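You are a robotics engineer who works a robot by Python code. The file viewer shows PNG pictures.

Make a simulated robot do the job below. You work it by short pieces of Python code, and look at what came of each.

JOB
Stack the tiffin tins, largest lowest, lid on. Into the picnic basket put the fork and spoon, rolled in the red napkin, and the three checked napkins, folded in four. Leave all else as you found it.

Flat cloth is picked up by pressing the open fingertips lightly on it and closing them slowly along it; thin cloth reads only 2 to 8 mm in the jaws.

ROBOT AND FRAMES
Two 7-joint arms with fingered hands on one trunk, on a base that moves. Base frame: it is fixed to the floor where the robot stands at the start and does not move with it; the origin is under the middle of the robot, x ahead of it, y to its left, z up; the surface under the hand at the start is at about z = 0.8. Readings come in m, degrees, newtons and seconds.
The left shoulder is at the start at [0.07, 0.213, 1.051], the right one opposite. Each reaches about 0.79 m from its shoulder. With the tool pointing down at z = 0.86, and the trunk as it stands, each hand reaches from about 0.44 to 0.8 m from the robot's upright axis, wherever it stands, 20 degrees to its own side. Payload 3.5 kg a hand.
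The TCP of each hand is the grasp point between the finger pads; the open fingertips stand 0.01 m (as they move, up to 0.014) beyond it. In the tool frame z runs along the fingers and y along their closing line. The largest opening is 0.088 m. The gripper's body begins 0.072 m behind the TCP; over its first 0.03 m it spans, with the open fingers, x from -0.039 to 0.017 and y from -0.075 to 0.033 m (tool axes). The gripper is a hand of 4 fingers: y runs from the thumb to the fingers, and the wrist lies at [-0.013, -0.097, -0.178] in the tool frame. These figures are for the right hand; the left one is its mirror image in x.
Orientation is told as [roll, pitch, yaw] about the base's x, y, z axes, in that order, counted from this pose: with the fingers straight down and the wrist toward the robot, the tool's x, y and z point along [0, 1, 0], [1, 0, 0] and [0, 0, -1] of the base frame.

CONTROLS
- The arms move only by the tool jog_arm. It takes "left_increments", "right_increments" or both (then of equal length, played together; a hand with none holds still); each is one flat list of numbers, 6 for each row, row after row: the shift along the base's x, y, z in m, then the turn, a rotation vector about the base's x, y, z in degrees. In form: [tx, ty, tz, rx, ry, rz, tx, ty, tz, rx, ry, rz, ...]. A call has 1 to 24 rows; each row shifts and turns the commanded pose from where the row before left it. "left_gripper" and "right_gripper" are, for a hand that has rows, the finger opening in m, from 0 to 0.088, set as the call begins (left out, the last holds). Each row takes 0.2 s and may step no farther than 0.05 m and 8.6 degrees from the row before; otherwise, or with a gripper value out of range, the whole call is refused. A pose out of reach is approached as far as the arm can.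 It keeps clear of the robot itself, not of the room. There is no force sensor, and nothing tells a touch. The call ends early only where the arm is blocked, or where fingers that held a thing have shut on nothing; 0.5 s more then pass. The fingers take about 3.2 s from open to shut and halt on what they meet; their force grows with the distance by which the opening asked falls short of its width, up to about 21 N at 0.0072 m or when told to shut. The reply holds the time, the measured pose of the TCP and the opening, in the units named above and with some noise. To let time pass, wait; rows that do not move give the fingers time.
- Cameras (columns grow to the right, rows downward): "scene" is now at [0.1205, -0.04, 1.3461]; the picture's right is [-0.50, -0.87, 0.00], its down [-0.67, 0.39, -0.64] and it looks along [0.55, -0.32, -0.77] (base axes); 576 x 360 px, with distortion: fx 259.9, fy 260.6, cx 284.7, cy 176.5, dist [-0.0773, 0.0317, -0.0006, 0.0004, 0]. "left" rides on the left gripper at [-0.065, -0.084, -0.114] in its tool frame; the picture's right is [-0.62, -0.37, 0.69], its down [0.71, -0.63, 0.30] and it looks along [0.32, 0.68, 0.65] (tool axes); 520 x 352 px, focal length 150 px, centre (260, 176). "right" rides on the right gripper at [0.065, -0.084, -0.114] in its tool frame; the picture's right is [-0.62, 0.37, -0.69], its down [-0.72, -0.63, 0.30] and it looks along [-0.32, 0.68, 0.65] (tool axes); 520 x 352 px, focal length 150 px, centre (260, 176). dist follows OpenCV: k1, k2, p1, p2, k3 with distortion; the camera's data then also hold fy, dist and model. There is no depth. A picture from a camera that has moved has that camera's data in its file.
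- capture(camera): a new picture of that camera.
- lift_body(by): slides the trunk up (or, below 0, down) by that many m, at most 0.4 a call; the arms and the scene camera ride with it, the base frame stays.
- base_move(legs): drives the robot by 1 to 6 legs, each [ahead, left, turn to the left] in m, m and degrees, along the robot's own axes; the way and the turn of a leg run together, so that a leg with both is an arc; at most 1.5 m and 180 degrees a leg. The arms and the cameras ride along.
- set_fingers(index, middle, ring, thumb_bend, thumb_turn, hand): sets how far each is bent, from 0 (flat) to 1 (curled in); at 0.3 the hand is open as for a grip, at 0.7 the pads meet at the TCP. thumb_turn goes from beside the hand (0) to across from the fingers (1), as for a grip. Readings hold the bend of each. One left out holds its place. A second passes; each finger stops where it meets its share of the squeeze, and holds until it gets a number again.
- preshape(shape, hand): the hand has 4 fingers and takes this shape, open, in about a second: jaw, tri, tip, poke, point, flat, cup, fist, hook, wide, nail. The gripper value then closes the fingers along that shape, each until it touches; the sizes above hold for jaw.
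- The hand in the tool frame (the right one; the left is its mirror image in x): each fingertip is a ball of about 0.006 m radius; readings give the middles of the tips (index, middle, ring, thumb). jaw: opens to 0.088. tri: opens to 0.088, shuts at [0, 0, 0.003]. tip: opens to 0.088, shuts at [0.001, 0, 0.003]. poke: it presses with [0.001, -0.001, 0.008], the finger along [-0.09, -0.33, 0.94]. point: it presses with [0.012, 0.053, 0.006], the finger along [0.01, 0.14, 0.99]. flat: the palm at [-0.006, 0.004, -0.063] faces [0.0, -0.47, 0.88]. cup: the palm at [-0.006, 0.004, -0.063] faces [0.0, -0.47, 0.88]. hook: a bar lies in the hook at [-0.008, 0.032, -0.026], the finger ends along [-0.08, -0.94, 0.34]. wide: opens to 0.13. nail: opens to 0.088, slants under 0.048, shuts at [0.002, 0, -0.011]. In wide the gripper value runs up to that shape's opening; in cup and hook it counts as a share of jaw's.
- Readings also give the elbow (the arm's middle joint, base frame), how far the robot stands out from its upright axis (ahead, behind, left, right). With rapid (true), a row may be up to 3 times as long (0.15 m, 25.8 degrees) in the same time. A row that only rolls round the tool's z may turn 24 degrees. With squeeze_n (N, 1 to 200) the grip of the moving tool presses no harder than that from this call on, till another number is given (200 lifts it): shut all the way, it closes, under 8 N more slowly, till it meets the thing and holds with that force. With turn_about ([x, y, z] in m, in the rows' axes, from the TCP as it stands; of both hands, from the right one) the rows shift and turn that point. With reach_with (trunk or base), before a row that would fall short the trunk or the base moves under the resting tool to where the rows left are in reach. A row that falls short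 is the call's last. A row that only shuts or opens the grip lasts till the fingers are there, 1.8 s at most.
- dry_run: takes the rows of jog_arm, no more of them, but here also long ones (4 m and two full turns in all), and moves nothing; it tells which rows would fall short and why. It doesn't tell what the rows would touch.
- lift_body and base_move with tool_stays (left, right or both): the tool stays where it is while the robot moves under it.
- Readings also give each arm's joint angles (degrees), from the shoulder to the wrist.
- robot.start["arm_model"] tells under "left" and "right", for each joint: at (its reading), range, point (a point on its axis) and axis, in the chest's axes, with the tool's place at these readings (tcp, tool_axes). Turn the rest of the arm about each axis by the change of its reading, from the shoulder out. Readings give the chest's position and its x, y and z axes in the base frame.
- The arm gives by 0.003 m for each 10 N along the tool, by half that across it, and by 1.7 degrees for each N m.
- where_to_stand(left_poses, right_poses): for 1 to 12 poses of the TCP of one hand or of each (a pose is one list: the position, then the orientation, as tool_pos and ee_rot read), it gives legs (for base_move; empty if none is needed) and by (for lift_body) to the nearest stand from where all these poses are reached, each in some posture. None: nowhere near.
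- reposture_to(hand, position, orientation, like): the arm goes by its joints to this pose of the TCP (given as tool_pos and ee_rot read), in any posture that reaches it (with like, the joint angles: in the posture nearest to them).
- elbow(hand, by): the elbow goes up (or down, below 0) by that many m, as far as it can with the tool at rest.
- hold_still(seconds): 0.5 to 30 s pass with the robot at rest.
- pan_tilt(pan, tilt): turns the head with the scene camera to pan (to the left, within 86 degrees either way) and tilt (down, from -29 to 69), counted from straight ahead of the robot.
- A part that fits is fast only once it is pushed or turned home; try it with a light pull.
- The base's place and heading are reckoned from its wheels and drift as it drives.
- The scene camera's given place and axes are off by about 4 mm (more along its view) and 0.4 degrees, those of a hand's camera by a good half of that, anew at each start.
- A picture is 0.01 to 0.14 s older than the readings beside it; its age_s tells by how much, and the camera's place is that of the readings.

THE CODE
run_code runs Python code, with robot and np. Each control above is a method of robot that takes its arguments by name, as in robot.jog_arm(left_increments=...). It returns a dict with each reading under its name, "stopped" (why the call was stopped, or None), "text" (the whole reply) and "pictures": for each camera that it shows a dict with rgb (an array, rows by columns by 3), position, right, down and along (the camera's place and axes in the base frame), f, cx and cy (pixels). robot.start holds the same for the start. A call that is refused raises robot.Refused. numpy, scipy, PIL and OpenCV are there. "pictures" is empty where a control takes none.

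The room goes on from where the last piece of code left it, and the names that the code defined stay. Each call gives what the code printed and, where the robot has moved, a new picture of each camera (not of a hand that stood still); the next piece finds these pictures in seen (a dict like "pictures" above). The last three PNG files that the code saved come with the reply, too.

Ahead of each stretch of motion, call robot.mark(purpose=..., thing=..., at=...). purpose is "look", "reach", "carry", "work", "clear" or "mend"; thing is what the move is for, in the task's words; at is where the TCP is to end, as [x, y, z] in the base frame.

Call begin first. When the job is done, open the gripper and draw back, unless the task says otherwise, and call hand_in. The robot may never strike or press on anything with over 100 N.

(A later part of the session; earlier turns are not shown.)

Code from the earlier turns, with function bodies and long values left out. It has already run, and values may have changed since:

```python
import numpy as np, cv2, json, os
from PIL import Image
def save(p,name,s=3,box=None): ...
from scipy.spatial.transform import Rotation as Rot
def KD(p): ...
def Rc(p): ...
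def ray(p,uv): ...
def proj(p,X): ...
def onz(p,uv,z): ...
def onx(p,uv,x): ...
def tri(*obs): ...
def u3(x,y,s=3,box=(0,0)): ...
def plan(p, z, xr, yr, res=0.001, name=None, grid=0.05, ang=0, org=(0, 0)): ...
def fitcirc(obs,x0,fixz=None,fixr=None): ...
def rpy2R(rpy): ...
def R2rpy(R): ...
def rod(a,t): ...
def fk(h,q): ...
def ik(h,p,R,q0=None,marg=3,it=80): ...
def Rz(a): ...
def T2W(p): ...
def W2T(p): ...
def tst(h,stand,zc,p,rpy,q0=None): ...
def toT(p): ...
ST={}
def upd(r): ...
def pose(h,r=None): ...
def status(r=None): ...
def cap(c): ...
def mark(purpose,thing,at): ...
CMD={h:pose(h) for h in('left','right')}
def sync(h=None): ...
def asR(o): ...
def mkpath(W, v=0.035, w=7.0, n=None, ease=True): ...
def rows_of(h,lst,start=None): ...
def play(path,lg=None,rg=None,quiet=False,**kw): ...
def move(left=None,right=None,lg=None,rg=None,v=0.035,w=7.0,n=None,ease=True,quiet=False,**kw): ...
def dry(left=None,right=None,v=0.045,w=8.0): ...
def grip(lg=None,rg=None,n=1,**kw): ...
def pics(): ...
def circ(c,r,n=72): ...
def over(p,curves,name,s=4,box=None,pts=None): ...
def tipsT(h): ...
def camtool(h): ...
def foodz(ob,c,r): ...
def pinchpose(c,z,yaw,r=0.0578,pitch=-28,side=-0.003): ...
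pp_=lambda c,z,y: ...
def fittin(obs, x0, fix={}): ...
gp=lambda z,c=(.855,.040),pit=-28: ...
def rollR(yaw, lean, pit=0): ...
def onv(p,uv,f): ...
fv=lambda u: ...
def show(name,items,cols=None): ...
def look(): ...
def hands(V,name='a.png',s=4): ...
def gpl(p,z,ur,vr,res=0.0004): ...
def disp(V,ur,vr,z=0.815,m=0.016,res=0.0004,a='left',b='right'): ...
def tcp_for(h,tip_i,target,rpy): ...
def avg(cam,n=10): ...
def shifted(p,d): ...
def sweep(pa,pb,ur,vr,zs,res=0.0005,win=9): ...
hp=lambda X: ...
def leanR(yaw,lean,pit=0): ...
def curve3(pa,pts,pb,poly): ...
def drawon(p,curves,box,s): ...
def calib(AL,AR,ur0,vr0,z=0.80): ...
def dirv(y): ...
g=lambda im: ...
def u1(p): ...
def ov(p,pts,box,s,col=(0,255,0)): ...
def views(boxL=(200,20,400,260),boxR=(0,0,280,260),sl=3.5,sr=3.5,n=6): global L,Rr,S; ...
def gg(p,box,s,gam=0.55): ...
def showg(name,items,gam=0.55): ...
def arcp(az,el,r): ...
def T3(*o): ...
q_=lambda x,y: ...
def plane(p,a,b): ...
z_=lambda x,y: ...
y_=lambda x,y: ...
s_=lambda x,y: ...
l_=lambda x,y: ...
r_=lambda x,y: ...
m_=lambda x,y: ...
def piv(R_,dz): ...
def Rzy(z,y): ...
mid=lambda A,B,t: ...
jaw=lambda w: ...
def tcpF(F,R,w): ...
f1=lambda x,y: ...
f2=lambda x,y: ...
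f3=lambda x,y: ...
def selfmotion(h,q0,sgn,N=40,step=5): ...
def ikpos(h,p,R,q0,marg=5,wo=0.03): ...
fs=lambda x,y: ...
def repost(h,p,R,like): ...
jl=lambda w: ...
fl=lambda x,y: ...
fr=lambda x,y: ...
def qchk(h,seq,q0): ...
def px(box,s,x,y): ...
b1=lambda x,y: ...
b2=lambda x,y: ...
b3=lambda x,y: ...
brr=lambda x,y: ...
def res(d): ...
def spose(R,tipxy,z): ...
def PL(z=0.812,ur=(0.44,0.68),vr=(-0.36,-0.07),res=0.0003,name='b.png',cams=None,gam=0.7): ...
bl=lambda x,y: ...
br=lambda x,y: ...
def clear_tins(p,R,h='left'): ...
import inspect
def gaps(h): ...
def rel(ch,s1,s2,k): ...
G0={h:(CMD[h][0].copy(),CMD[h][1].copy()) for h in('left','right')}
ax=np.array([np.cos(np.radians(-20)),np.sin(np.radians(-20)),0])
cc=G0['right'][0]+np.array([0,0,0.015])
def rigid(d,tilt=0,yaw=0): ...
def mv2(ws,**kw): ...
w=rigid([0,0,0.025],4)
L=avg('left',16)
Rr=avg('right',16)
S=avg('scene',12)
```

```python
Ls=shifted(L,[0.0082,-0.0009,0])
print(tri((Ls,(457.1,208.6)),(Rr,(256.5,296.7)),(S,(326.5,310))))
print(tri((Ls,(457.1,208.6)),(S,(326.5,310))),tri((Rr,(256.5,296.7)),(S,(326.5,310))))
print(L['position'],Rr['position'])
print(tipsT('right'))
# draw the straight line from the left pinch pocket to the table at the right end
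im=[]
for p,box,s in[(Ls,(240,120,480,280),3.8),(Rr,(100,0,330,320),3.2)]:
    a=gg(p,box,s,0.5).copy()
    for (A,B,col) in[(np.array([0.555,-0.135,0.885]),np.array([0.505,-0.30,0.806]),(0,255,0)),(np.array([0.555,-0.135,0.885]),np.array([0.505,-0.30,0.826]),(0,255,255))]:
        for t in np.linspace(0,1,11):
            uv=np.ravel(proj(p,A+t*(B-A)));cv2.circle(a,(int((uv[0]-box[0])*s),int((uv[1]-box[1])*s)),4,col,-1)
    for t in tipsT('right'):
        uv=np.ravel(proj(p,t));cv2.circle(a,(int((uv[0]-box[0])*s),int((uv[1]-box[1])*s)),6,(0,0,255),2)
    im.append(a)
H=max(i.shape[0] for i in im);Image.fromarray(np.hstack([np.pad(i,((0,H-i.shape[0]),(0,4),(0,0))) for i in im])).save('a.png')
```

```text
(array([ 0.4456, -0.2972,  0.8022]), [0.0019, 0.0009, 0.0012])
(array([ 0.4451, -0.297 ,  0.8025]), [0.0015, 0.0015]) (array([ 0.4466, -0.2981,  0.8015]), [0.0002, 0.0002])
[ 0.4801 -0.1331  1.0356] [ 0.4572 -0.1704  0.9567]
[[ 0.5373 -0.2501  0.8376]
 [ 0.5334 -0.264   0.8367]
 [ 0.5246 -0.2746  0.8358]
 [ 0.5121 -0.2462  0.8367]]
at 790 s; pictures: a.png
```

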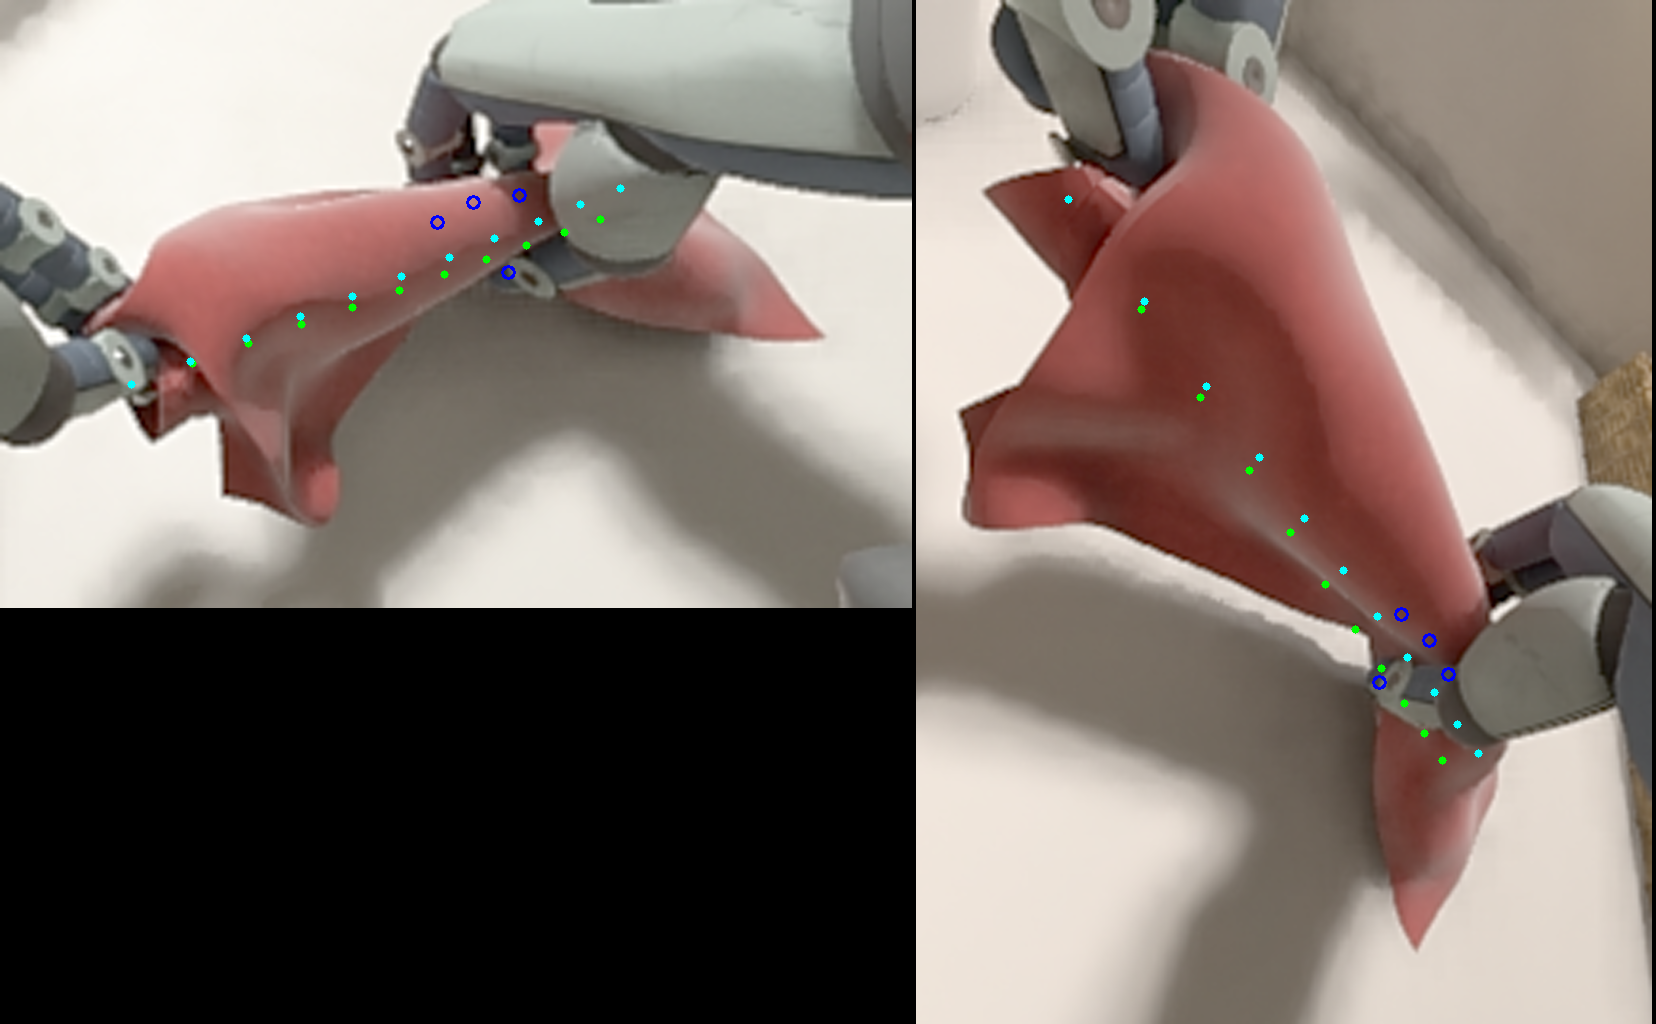

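```python
mark('mend','fork and spoon in the red napkin',list(G0['right'][0]))
p,R=CMD['right']
grip(rg=0.032,squeeze_n=4)
C=np.array([0.5225,-0.247,0.8138]);Rq=leanR(-20,-10,-2)
move(right=[(C,Rq)],n=4)
print(tipsT('right').round(4))
L0=avg('left',8);R_prev=avg('right',8)
move(right=[(C+np.array([0,0,0.0006]),Rq)],rg=0.008,n=6,ease=False,squeeze_n=4)
print(tipsT('right').round(4),gaps('right'))
L=avg('left',12); Rr=avg('right',12)
showg('a.png',[(L0,(230,40,520,300),3.1),(R_prev,(60,0,360,340),2.9)],0.5)
showg('c.png',[(L,(230,40,520,300),3.1),(Rr,(60,0,360,340),2.9)],0.5)
```

```text
right rows 1 at [ 0.5234 -0.2505  0.8394] [  5.8  -2.5 -20. ] w 0.0322 err [-0.2 -1.5  0.1] 0.3 t 790.9
right rows 4 at [ 0.5225 -0.2488  0.8138] [  9.5  -2.1 -20.2] w 0.0325 err [ 0.  -1.8 -0. ] 0.5 t 792.0
[[ 0.5452 -0.2524  0.8129]
 [ 0.5397 -0.2646  0.8095]
 [ 0.5351 -0.2778  0.8108]
 [ 0.5003 -0.2405  0.811 ]]
right rows 6 at [ 0.5225 -0.2479  0.8147] [  9.5  -2.1 -20.1] w 0.0147 err [-0.  -0.9  0.3] 0.6 t 794.1
[[ 0.534  -0.2457  0.8136]
 [ 0.5311 -0.2601  0.8115]
 [ 0.5231 -0.2725  0.8118]
 [ 0.5135 -0.2438  0.8144]] (array([0.0085, 0.0122, 0.0184]), array([[ 0.0057,  0.01  ,  0.0024],
       [-0.009 ,  0.0122,  0.0022],
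       [-0.0231,  0.0089, -0.0006],
       [ 0.0008, -0.0098,  0.0001]]))
at 794 s; pictures: scene, right, a.png, c.png
```

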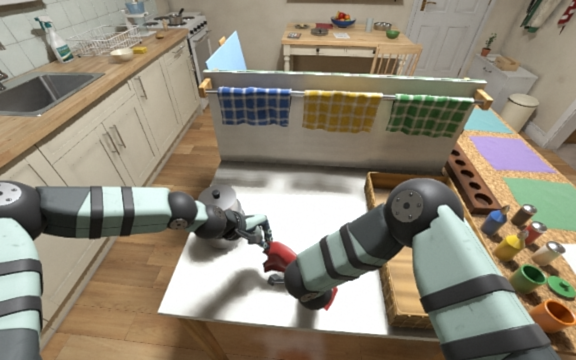

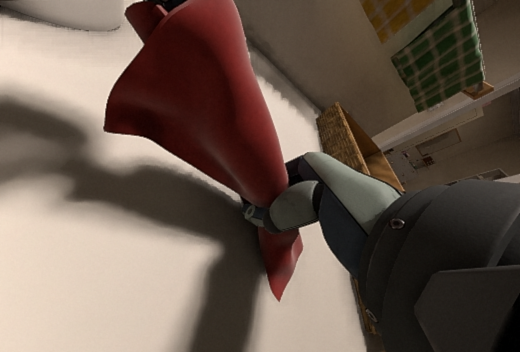

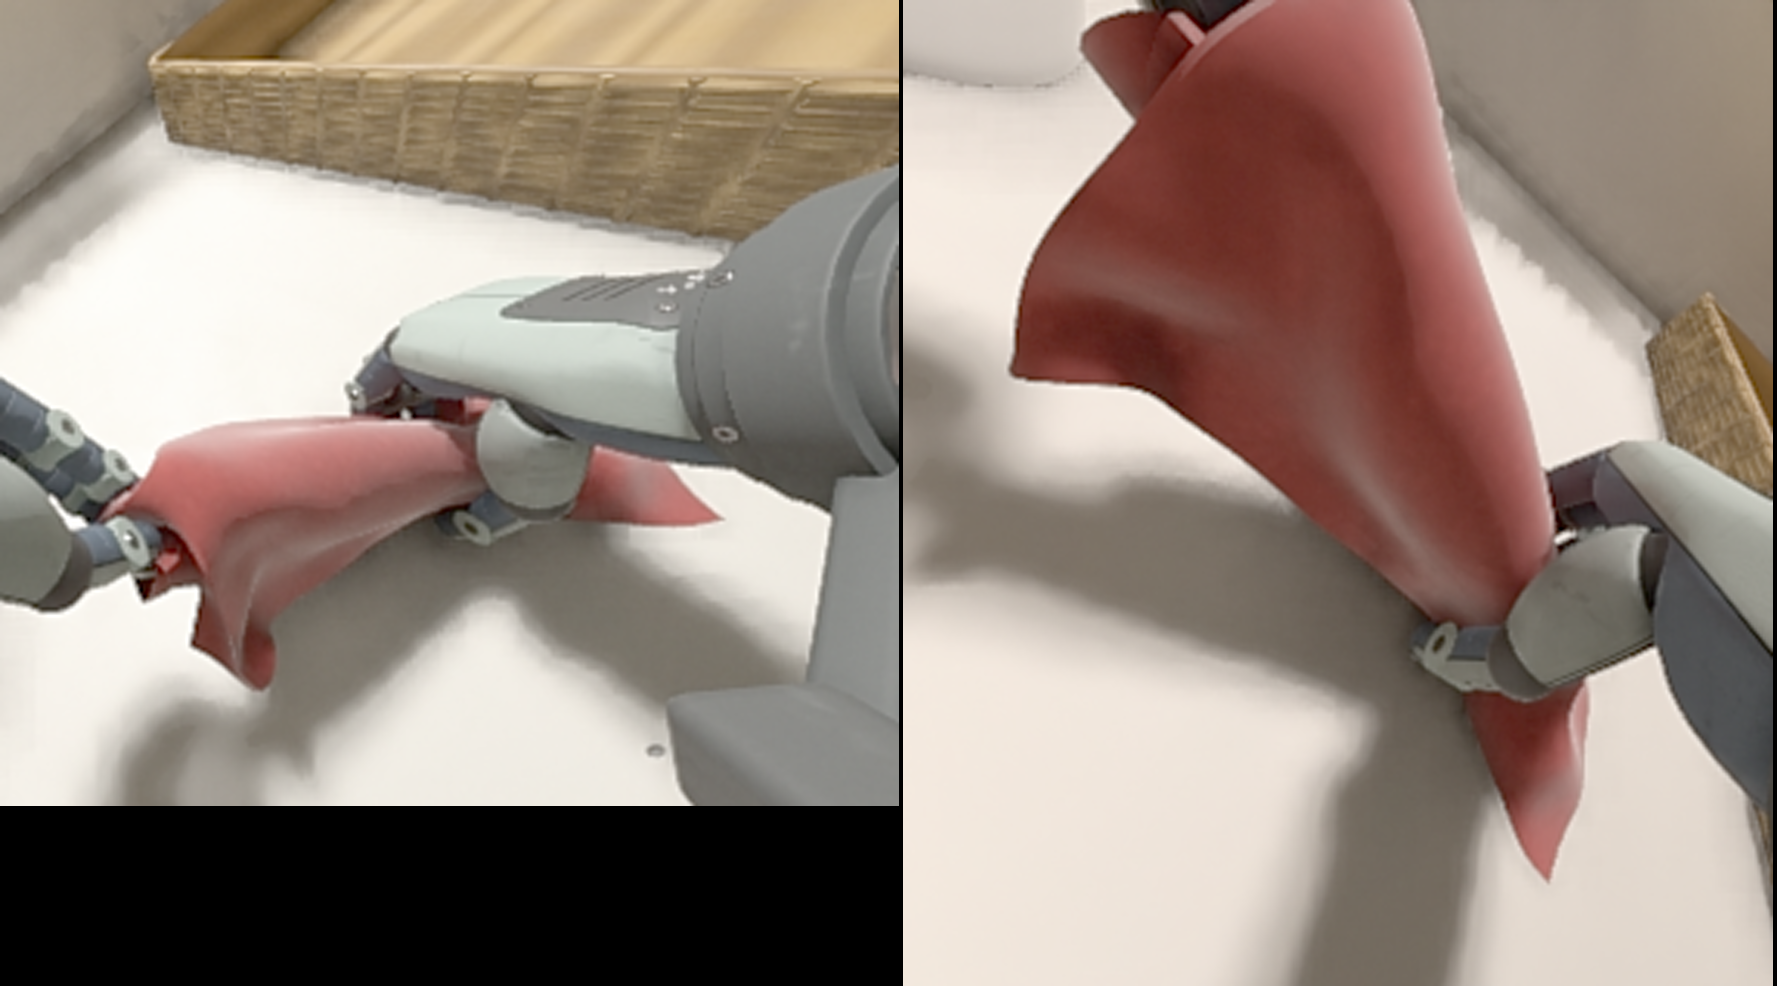

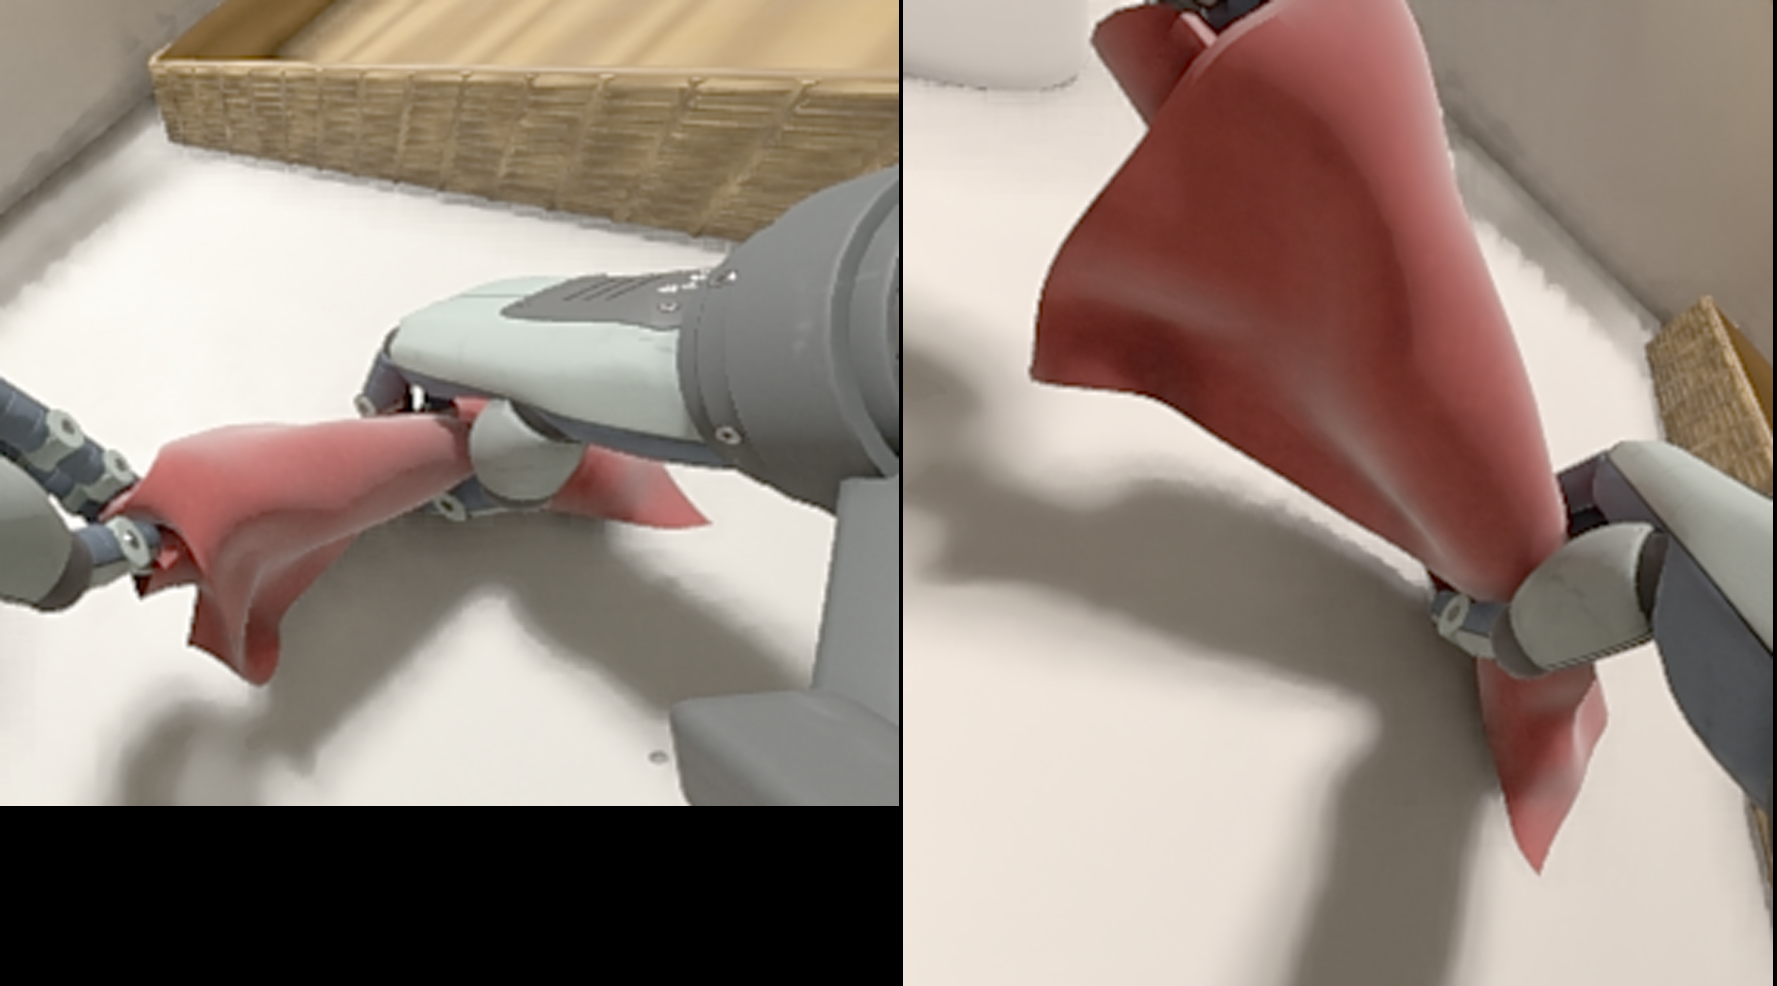

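```python
mark('work','fork and spoon in the red napkin',list(C))
grip(rg=0.0,squeeze_n=4);print(gaps('right'))
if gaps('right')[0][0]>0.003:
    upd(robot.hold_still(seconds=1.2));print(gaps('right'))
L=avg('left',12); Rr=avg('right',12)
showg('c.png',[(L,(230,40,520,300),3.1),(Rr,(60,0,360,340),2.9)],0.5)
```

```text
right rows 1 at [ 0.5226 -0.2481  0.8152] [  9.5  -2.1 -20.1] w 0.0115 err [ 0.1 -1.1  0.8] 0.6 t 794.8
(array([0.0079, 0.011 , 0.0189]), array([[ 0.0048,  0.0094,  0.0034],
       [-0.0093,  0.0103,  0.0025],
       [-0.0233,  0.0084,  0.0012],
       [ 0.0014, -0.0101,  0.0017]]))
(array([0.0073, 0.0097, 0.0186]), array([[ 0.0048,  0.0094,  0.0034],
       [-0.0091,  0.0097,  0.0017],
       [-0.0243,  0.0074, -0.0002],
       [ 0.0013, -0.0093,  0.0004]]))
at 796 s; pictures: scene, c.png
```

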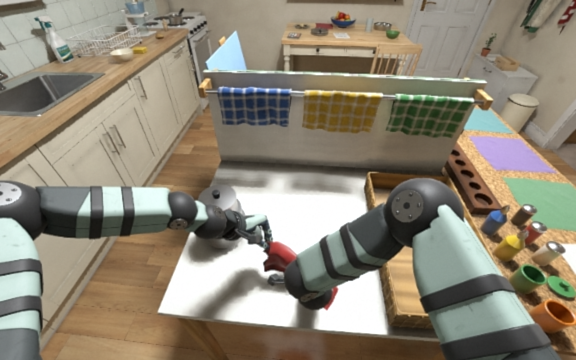

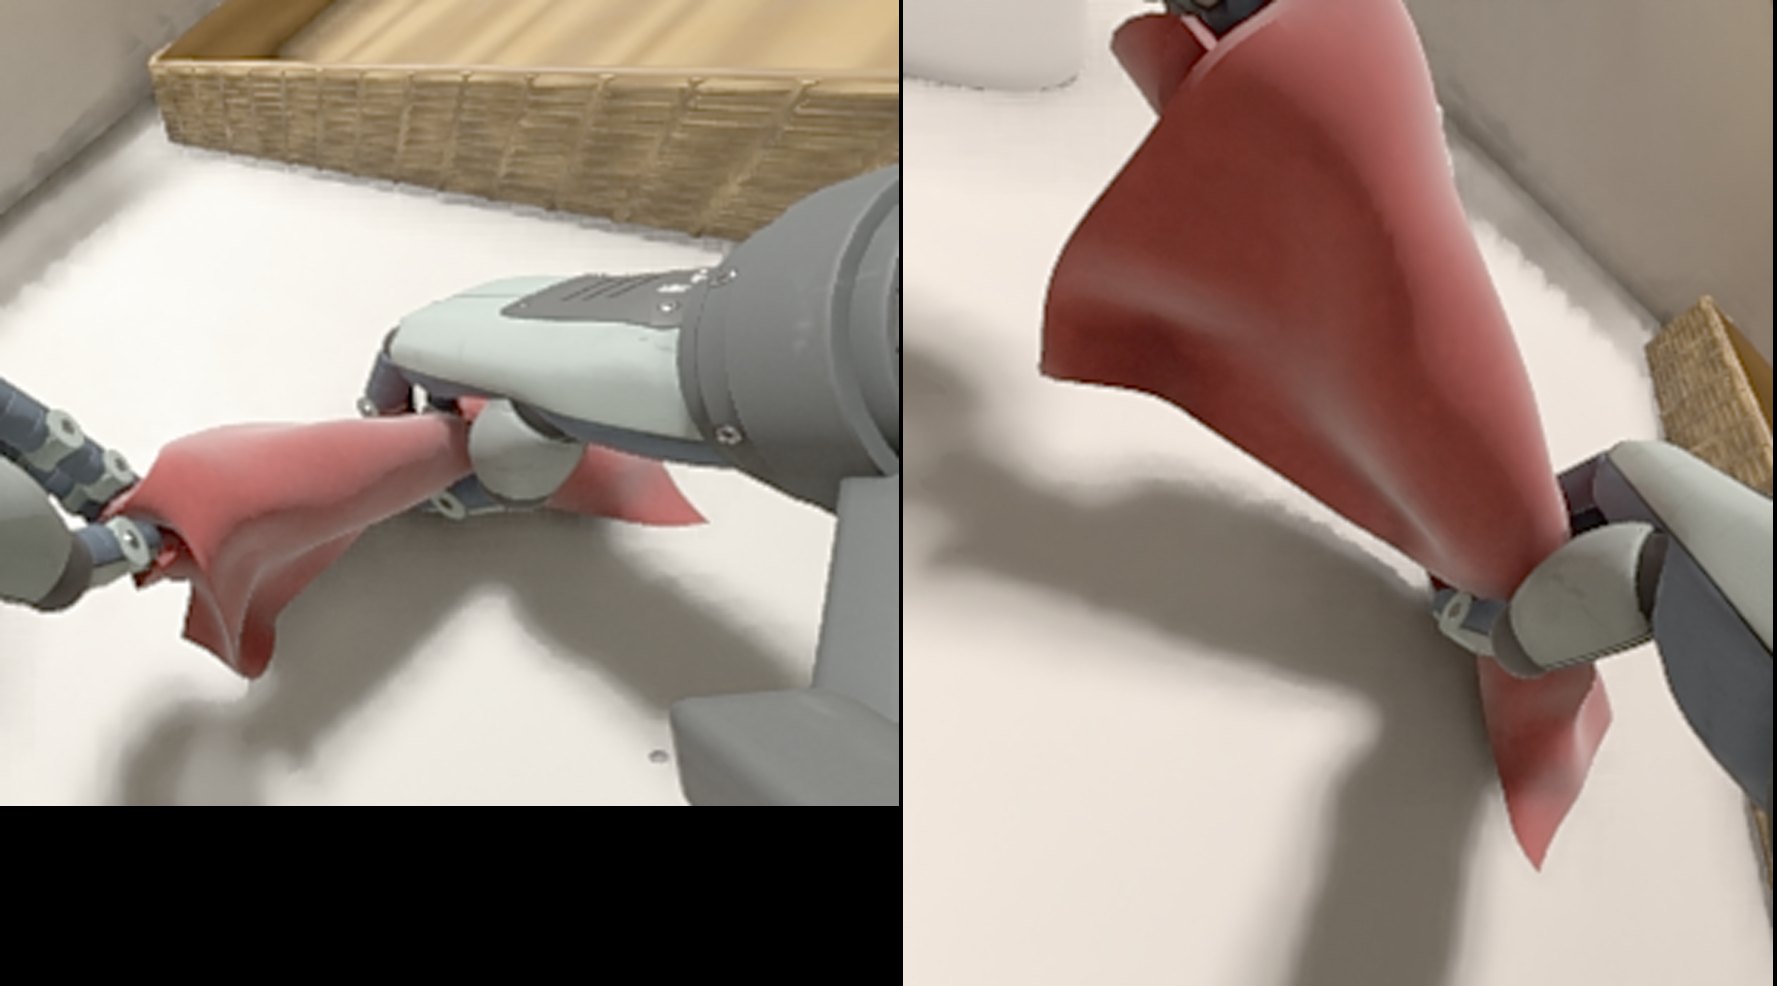

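```python
G0={h:(CMD[h][0].copy(),CMD[h][1].copy()) for h in('left','right')}
cc=pose('left')[0]+np.array([0.004,0,-0.012])
def rigid(d,tilt=0,yaw=0,ltilt=0):
    Rz=Rot.from_euler('z',yaw,degrees=True).as_matrix()
    Rg=Rz@Rot.from_rotvec(-ax*np.radians(tilt)).as_matrix();Rg2=Rz@Rot.from_rotvec(-ax*np.radians(ltilt)).as_matrix()
    return {'left':(cc+np.array(d)+Rz@(G0['left'][0]-cc),Rg2@G0['left'][1]),'right':(cc+np.array(d)+Rg@(G0['right'][0]-cc),Rg@G0['right'][1])}
for t in (6,12,18,24):
    w=rigid([0,0,0],t);print(t,w['right'][0].round(4),R2rpy(w['right'][1]).round(1),(w['right'][0]+w['right'][1]@np.array([0.065,-0.084,-0.114])).round(3))
w1=rigid([0,0,0.002],6);w2=rigid([0,0,0.005],12)
for w in(w1,w2): w['right']=(w['right'][0]+np.array([0.001,0.002,0]),w['right'][1])
mark('carry','fork and spoon in the red napkin',list(w2['right'][0]))
mv2([w1,w2],n=7)
print(gaps('right'))
L=avg('left',12); Rr=avg('right',12);S=avg('scene',8)
showg('c.png',[(L,(230,40,520,300),3.1),(Rr,(60,0,360,340),2.9)],0.5)
showg('a.png',[(S,(240,220,380,330),10)],0.7)
```

```text
6 [ 0.52   -0.2538  0.8267] [  4.   -2.  -20.1] [ 0.457 -0.17   0.942]
12 [ 0.518  -0.2594  0.8397] [ -2.   -2.  -19.9] [ 0.459 -0.165  0.948]
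18 [ 0.5164 -0.2637  0.8532] [ -8.   -2.  -19.7] [ 0.461 -0.159  0.954]
24 [ 0.5153 -0.2667  0.8672] [-14.   -1.9 -19.5] [ 0.463 -0.152  0.959]
left rows 7 at [ 0.5586 -0.141   0.9072] [-24.1   2.8 -15.1] w 0.0 err [ 0.3  2.5 -1.3] 0.2 t 798.2
right rows 7 at [ 0.519  -0.2591  0.8449] [ -2.5  -1.9 -19.6] w 0.0119 err [ 0.  -1.7  0.2] 0.6 t 798.2
(array([0.0073, 0.0097, 0.0166]), array([[ 0.0048,  0.0094,  0.0034],
       [-0.0091,  0.0097,  0.0017],
       [-0.0231,  0.0057,  0.0003],
       [ 0.0013, -0.0093,  0.0004]]))
at 798 s; pictures: scene, right, left, c.png, a.png
```

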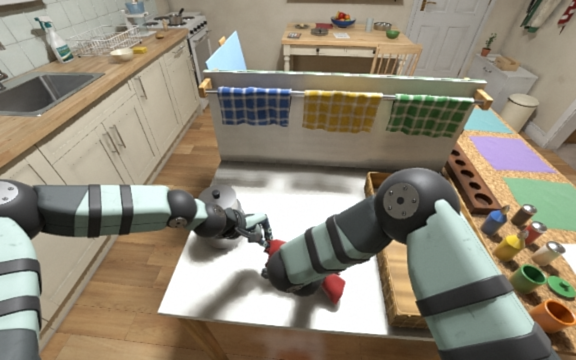

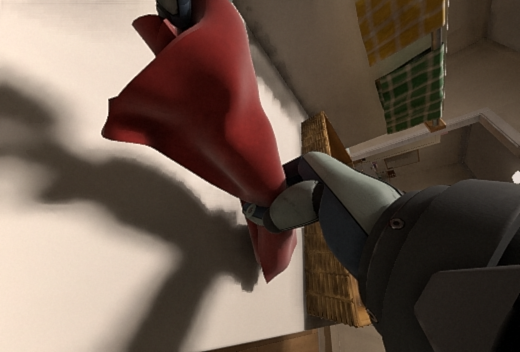

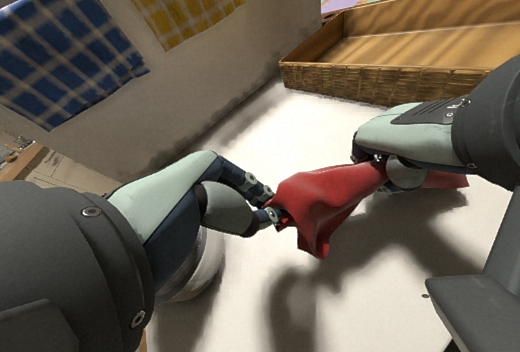

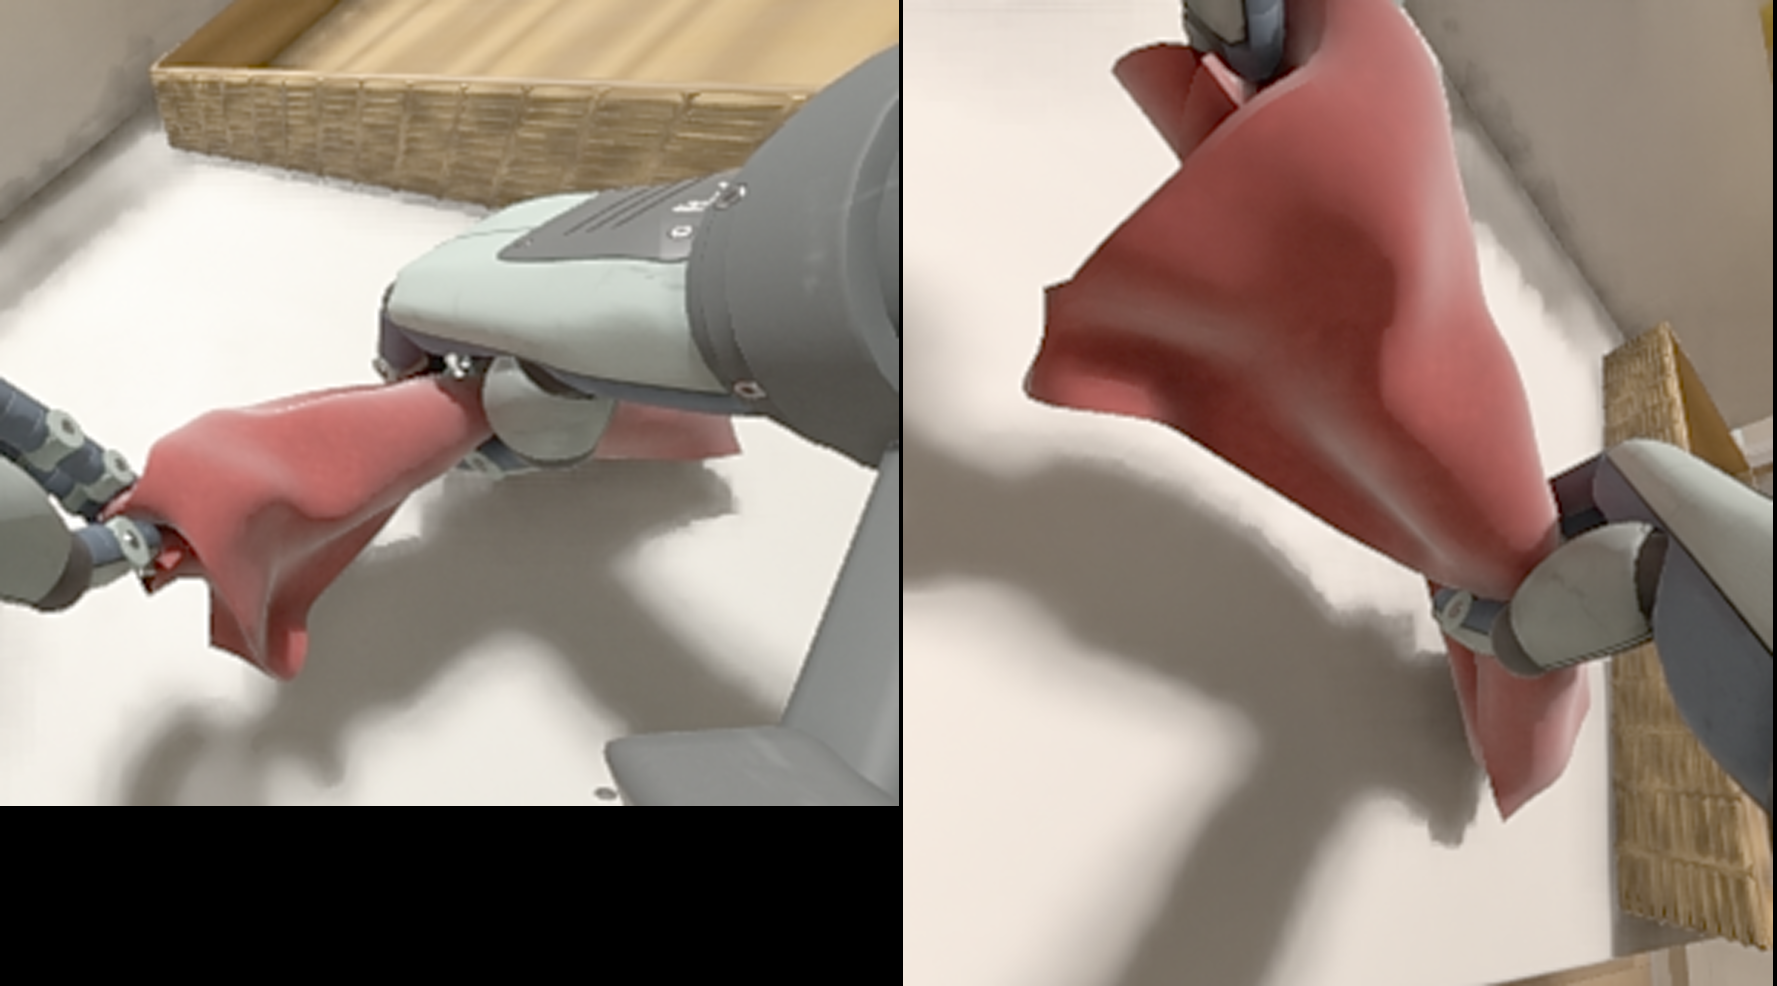

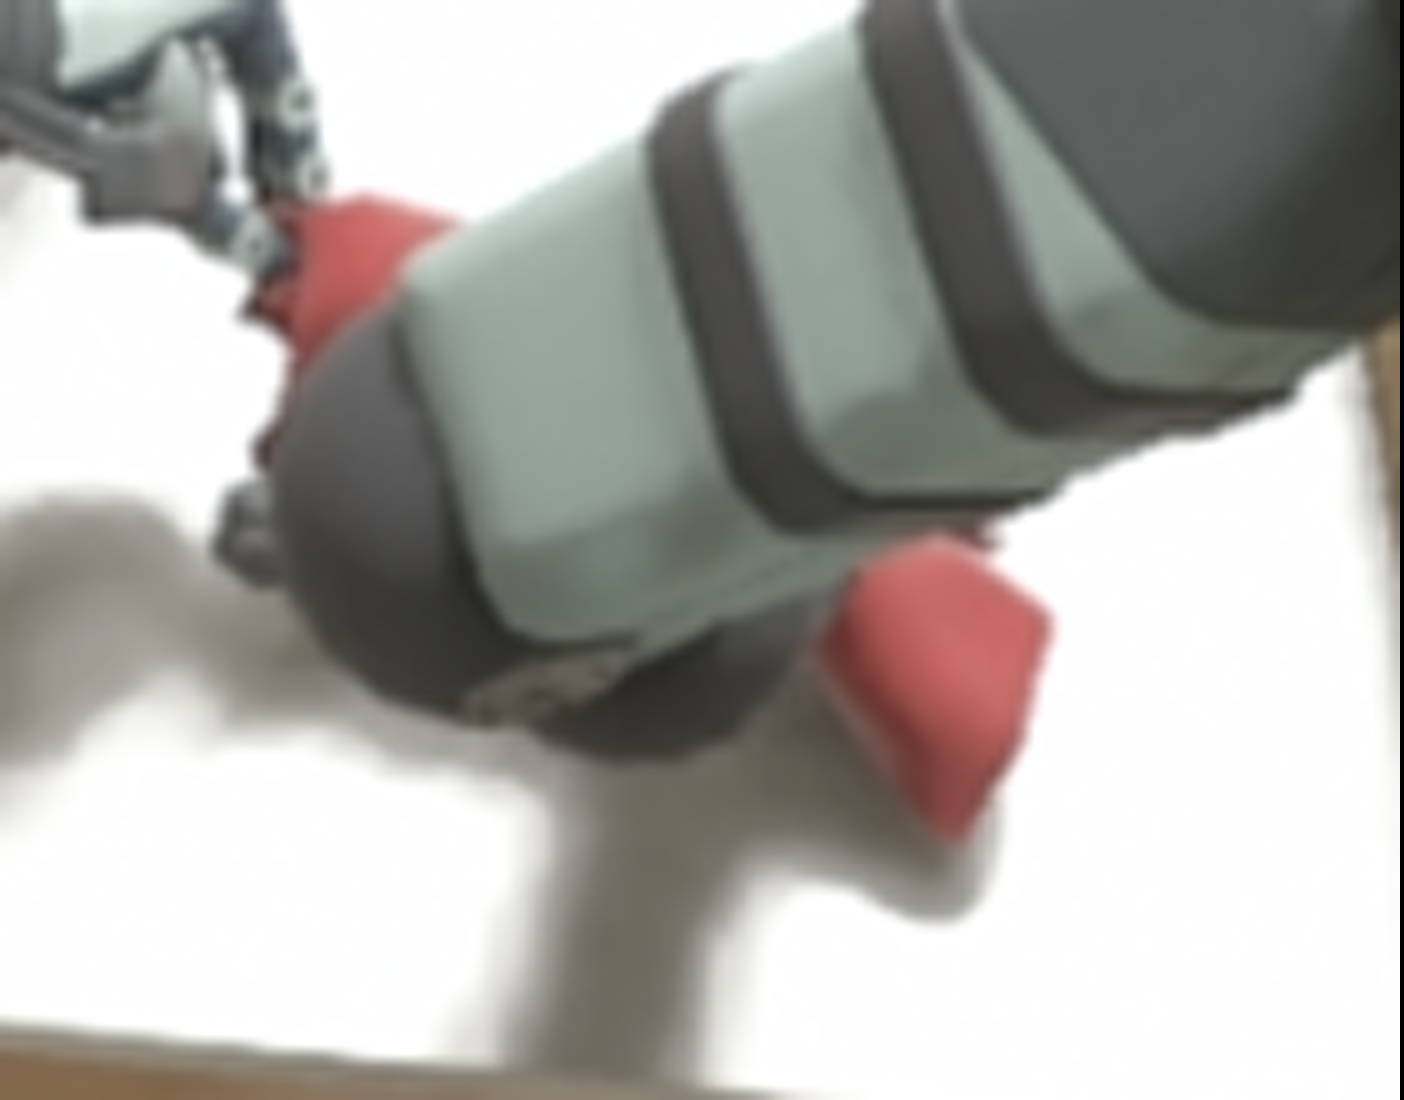

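```python
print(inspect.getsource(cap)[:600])
S0=robot.start['pictures']['scene']
showg('a.png',[(S0,None,2.6)],0.7)
G0={h:(CMD[h][0].copy(),CMD[h][1].copy()) for h in('left','right')}
cc=pose('left')[0]+np.array([0.004,0,-0.012])
for d,t in [([0.01,-0.02,0.04],2),([0.035,-0.06,0.075],4),([0.045,-0.07,0.0],0),([0.03,-0.07,-0.02],-6)]:
    w=rigid(d,t,0,t)
    qchk('left',[w['left']],ST['left_joint angles']);qchk('right',[w['right']],ST['right_joint angles'])
```

```text
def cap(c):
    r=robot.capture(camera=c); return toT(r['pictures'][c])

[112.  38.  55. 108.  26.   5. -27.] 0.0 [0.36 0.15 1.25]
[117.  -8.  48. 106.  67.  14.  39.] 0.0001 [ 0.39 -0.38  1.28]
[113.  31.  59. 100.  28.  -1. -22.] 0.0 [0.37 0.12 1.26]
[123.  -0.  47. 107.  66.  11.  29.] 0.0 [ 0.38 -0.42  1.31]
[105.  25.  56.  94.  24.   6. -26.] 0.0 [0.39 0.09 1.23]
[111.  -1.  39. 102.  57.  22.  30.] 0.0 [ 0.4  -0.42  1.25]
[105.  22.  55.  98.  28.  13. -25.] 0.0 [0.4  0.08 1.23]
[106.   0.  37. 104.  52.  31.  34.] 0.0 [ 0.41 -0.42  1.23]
at 798 s; pictures: a.png
```

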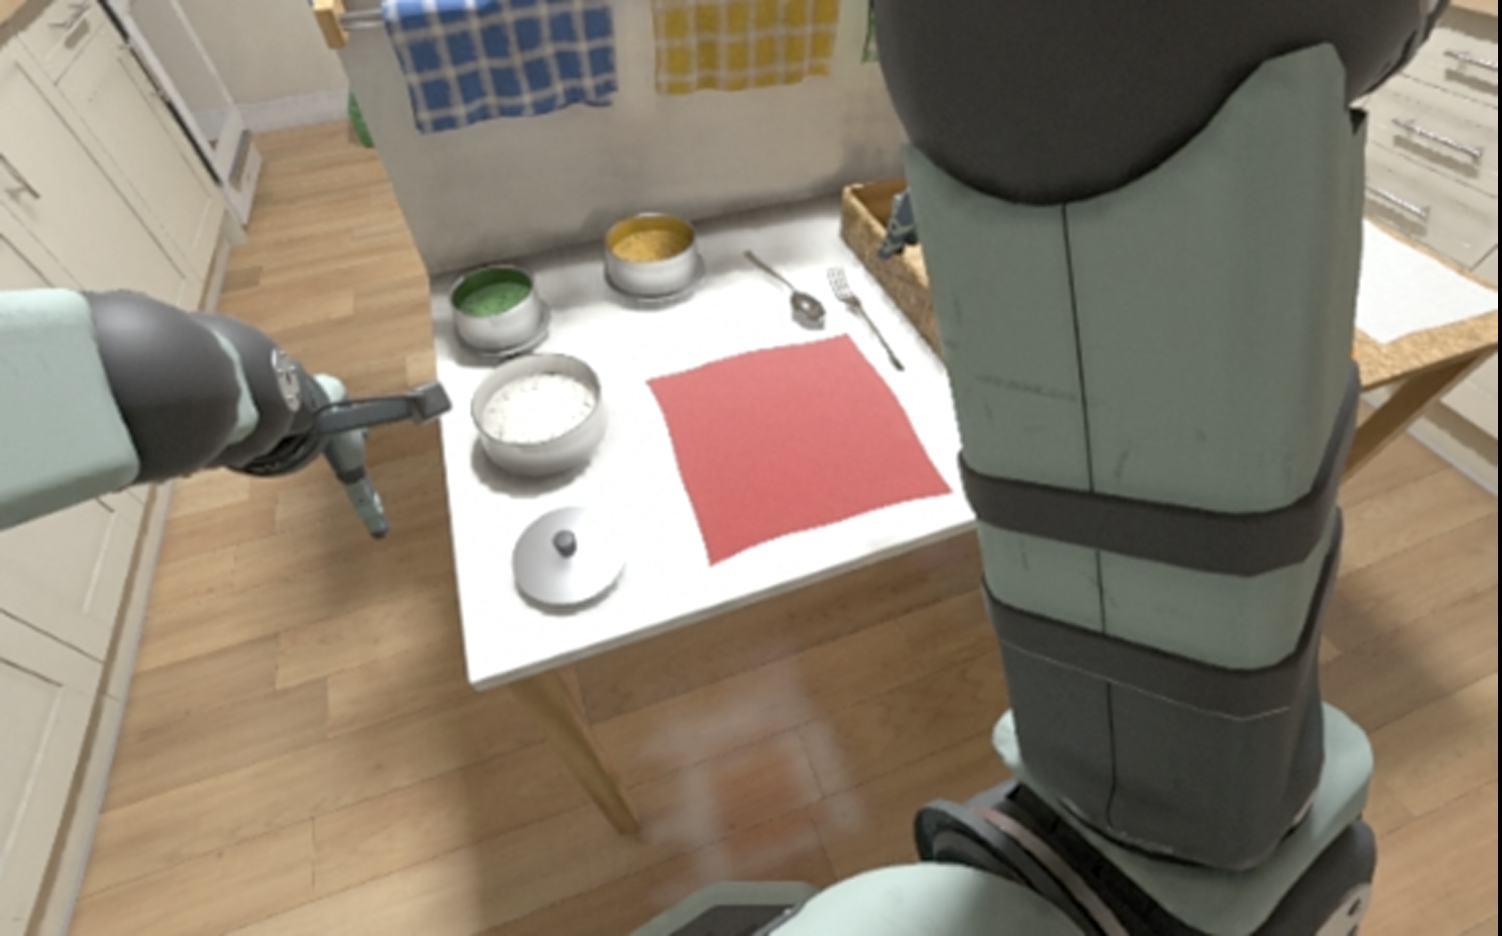

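```python
w1=rigid([0.01,-0.015,0.04],2,0,2);w2=rigid([0.035,-0.055,0.08],4,0,4)
mark('carry','fork and spoon in the red napkin',[0.56,-0.60,0.85])
mv2([w1,w2],n=9)
print(gaps('right')[0])
L=avg('left',8); Rr=avg('right',8);S=avg('scene',8)
showg('c.png',[(L,(230,40,520,300),3.1),(Rr,(60,0,360,340),2.9)],0.5)
showg('a.png',[(S,(240,180,420,330),8)],0.7)
```

```text
left rows 9 at [ 0.593  -0.1961  0.9869] [-27.8   3.1 -15.3] w 0.0 err [-0.3  2.4 -1.6] 0.2 t 800.5
right rows 9 at [ 0.5529 -0.317   0.933 ] [ -6.1  -1.9 -19.7] w 0.0119 err [ 0.  -1.5 -0.5] 0.2 t 800.5
[0.0073 0.0097 0.0166]
at 801 s; pictures: scene, right, left, c.png, a.png
```

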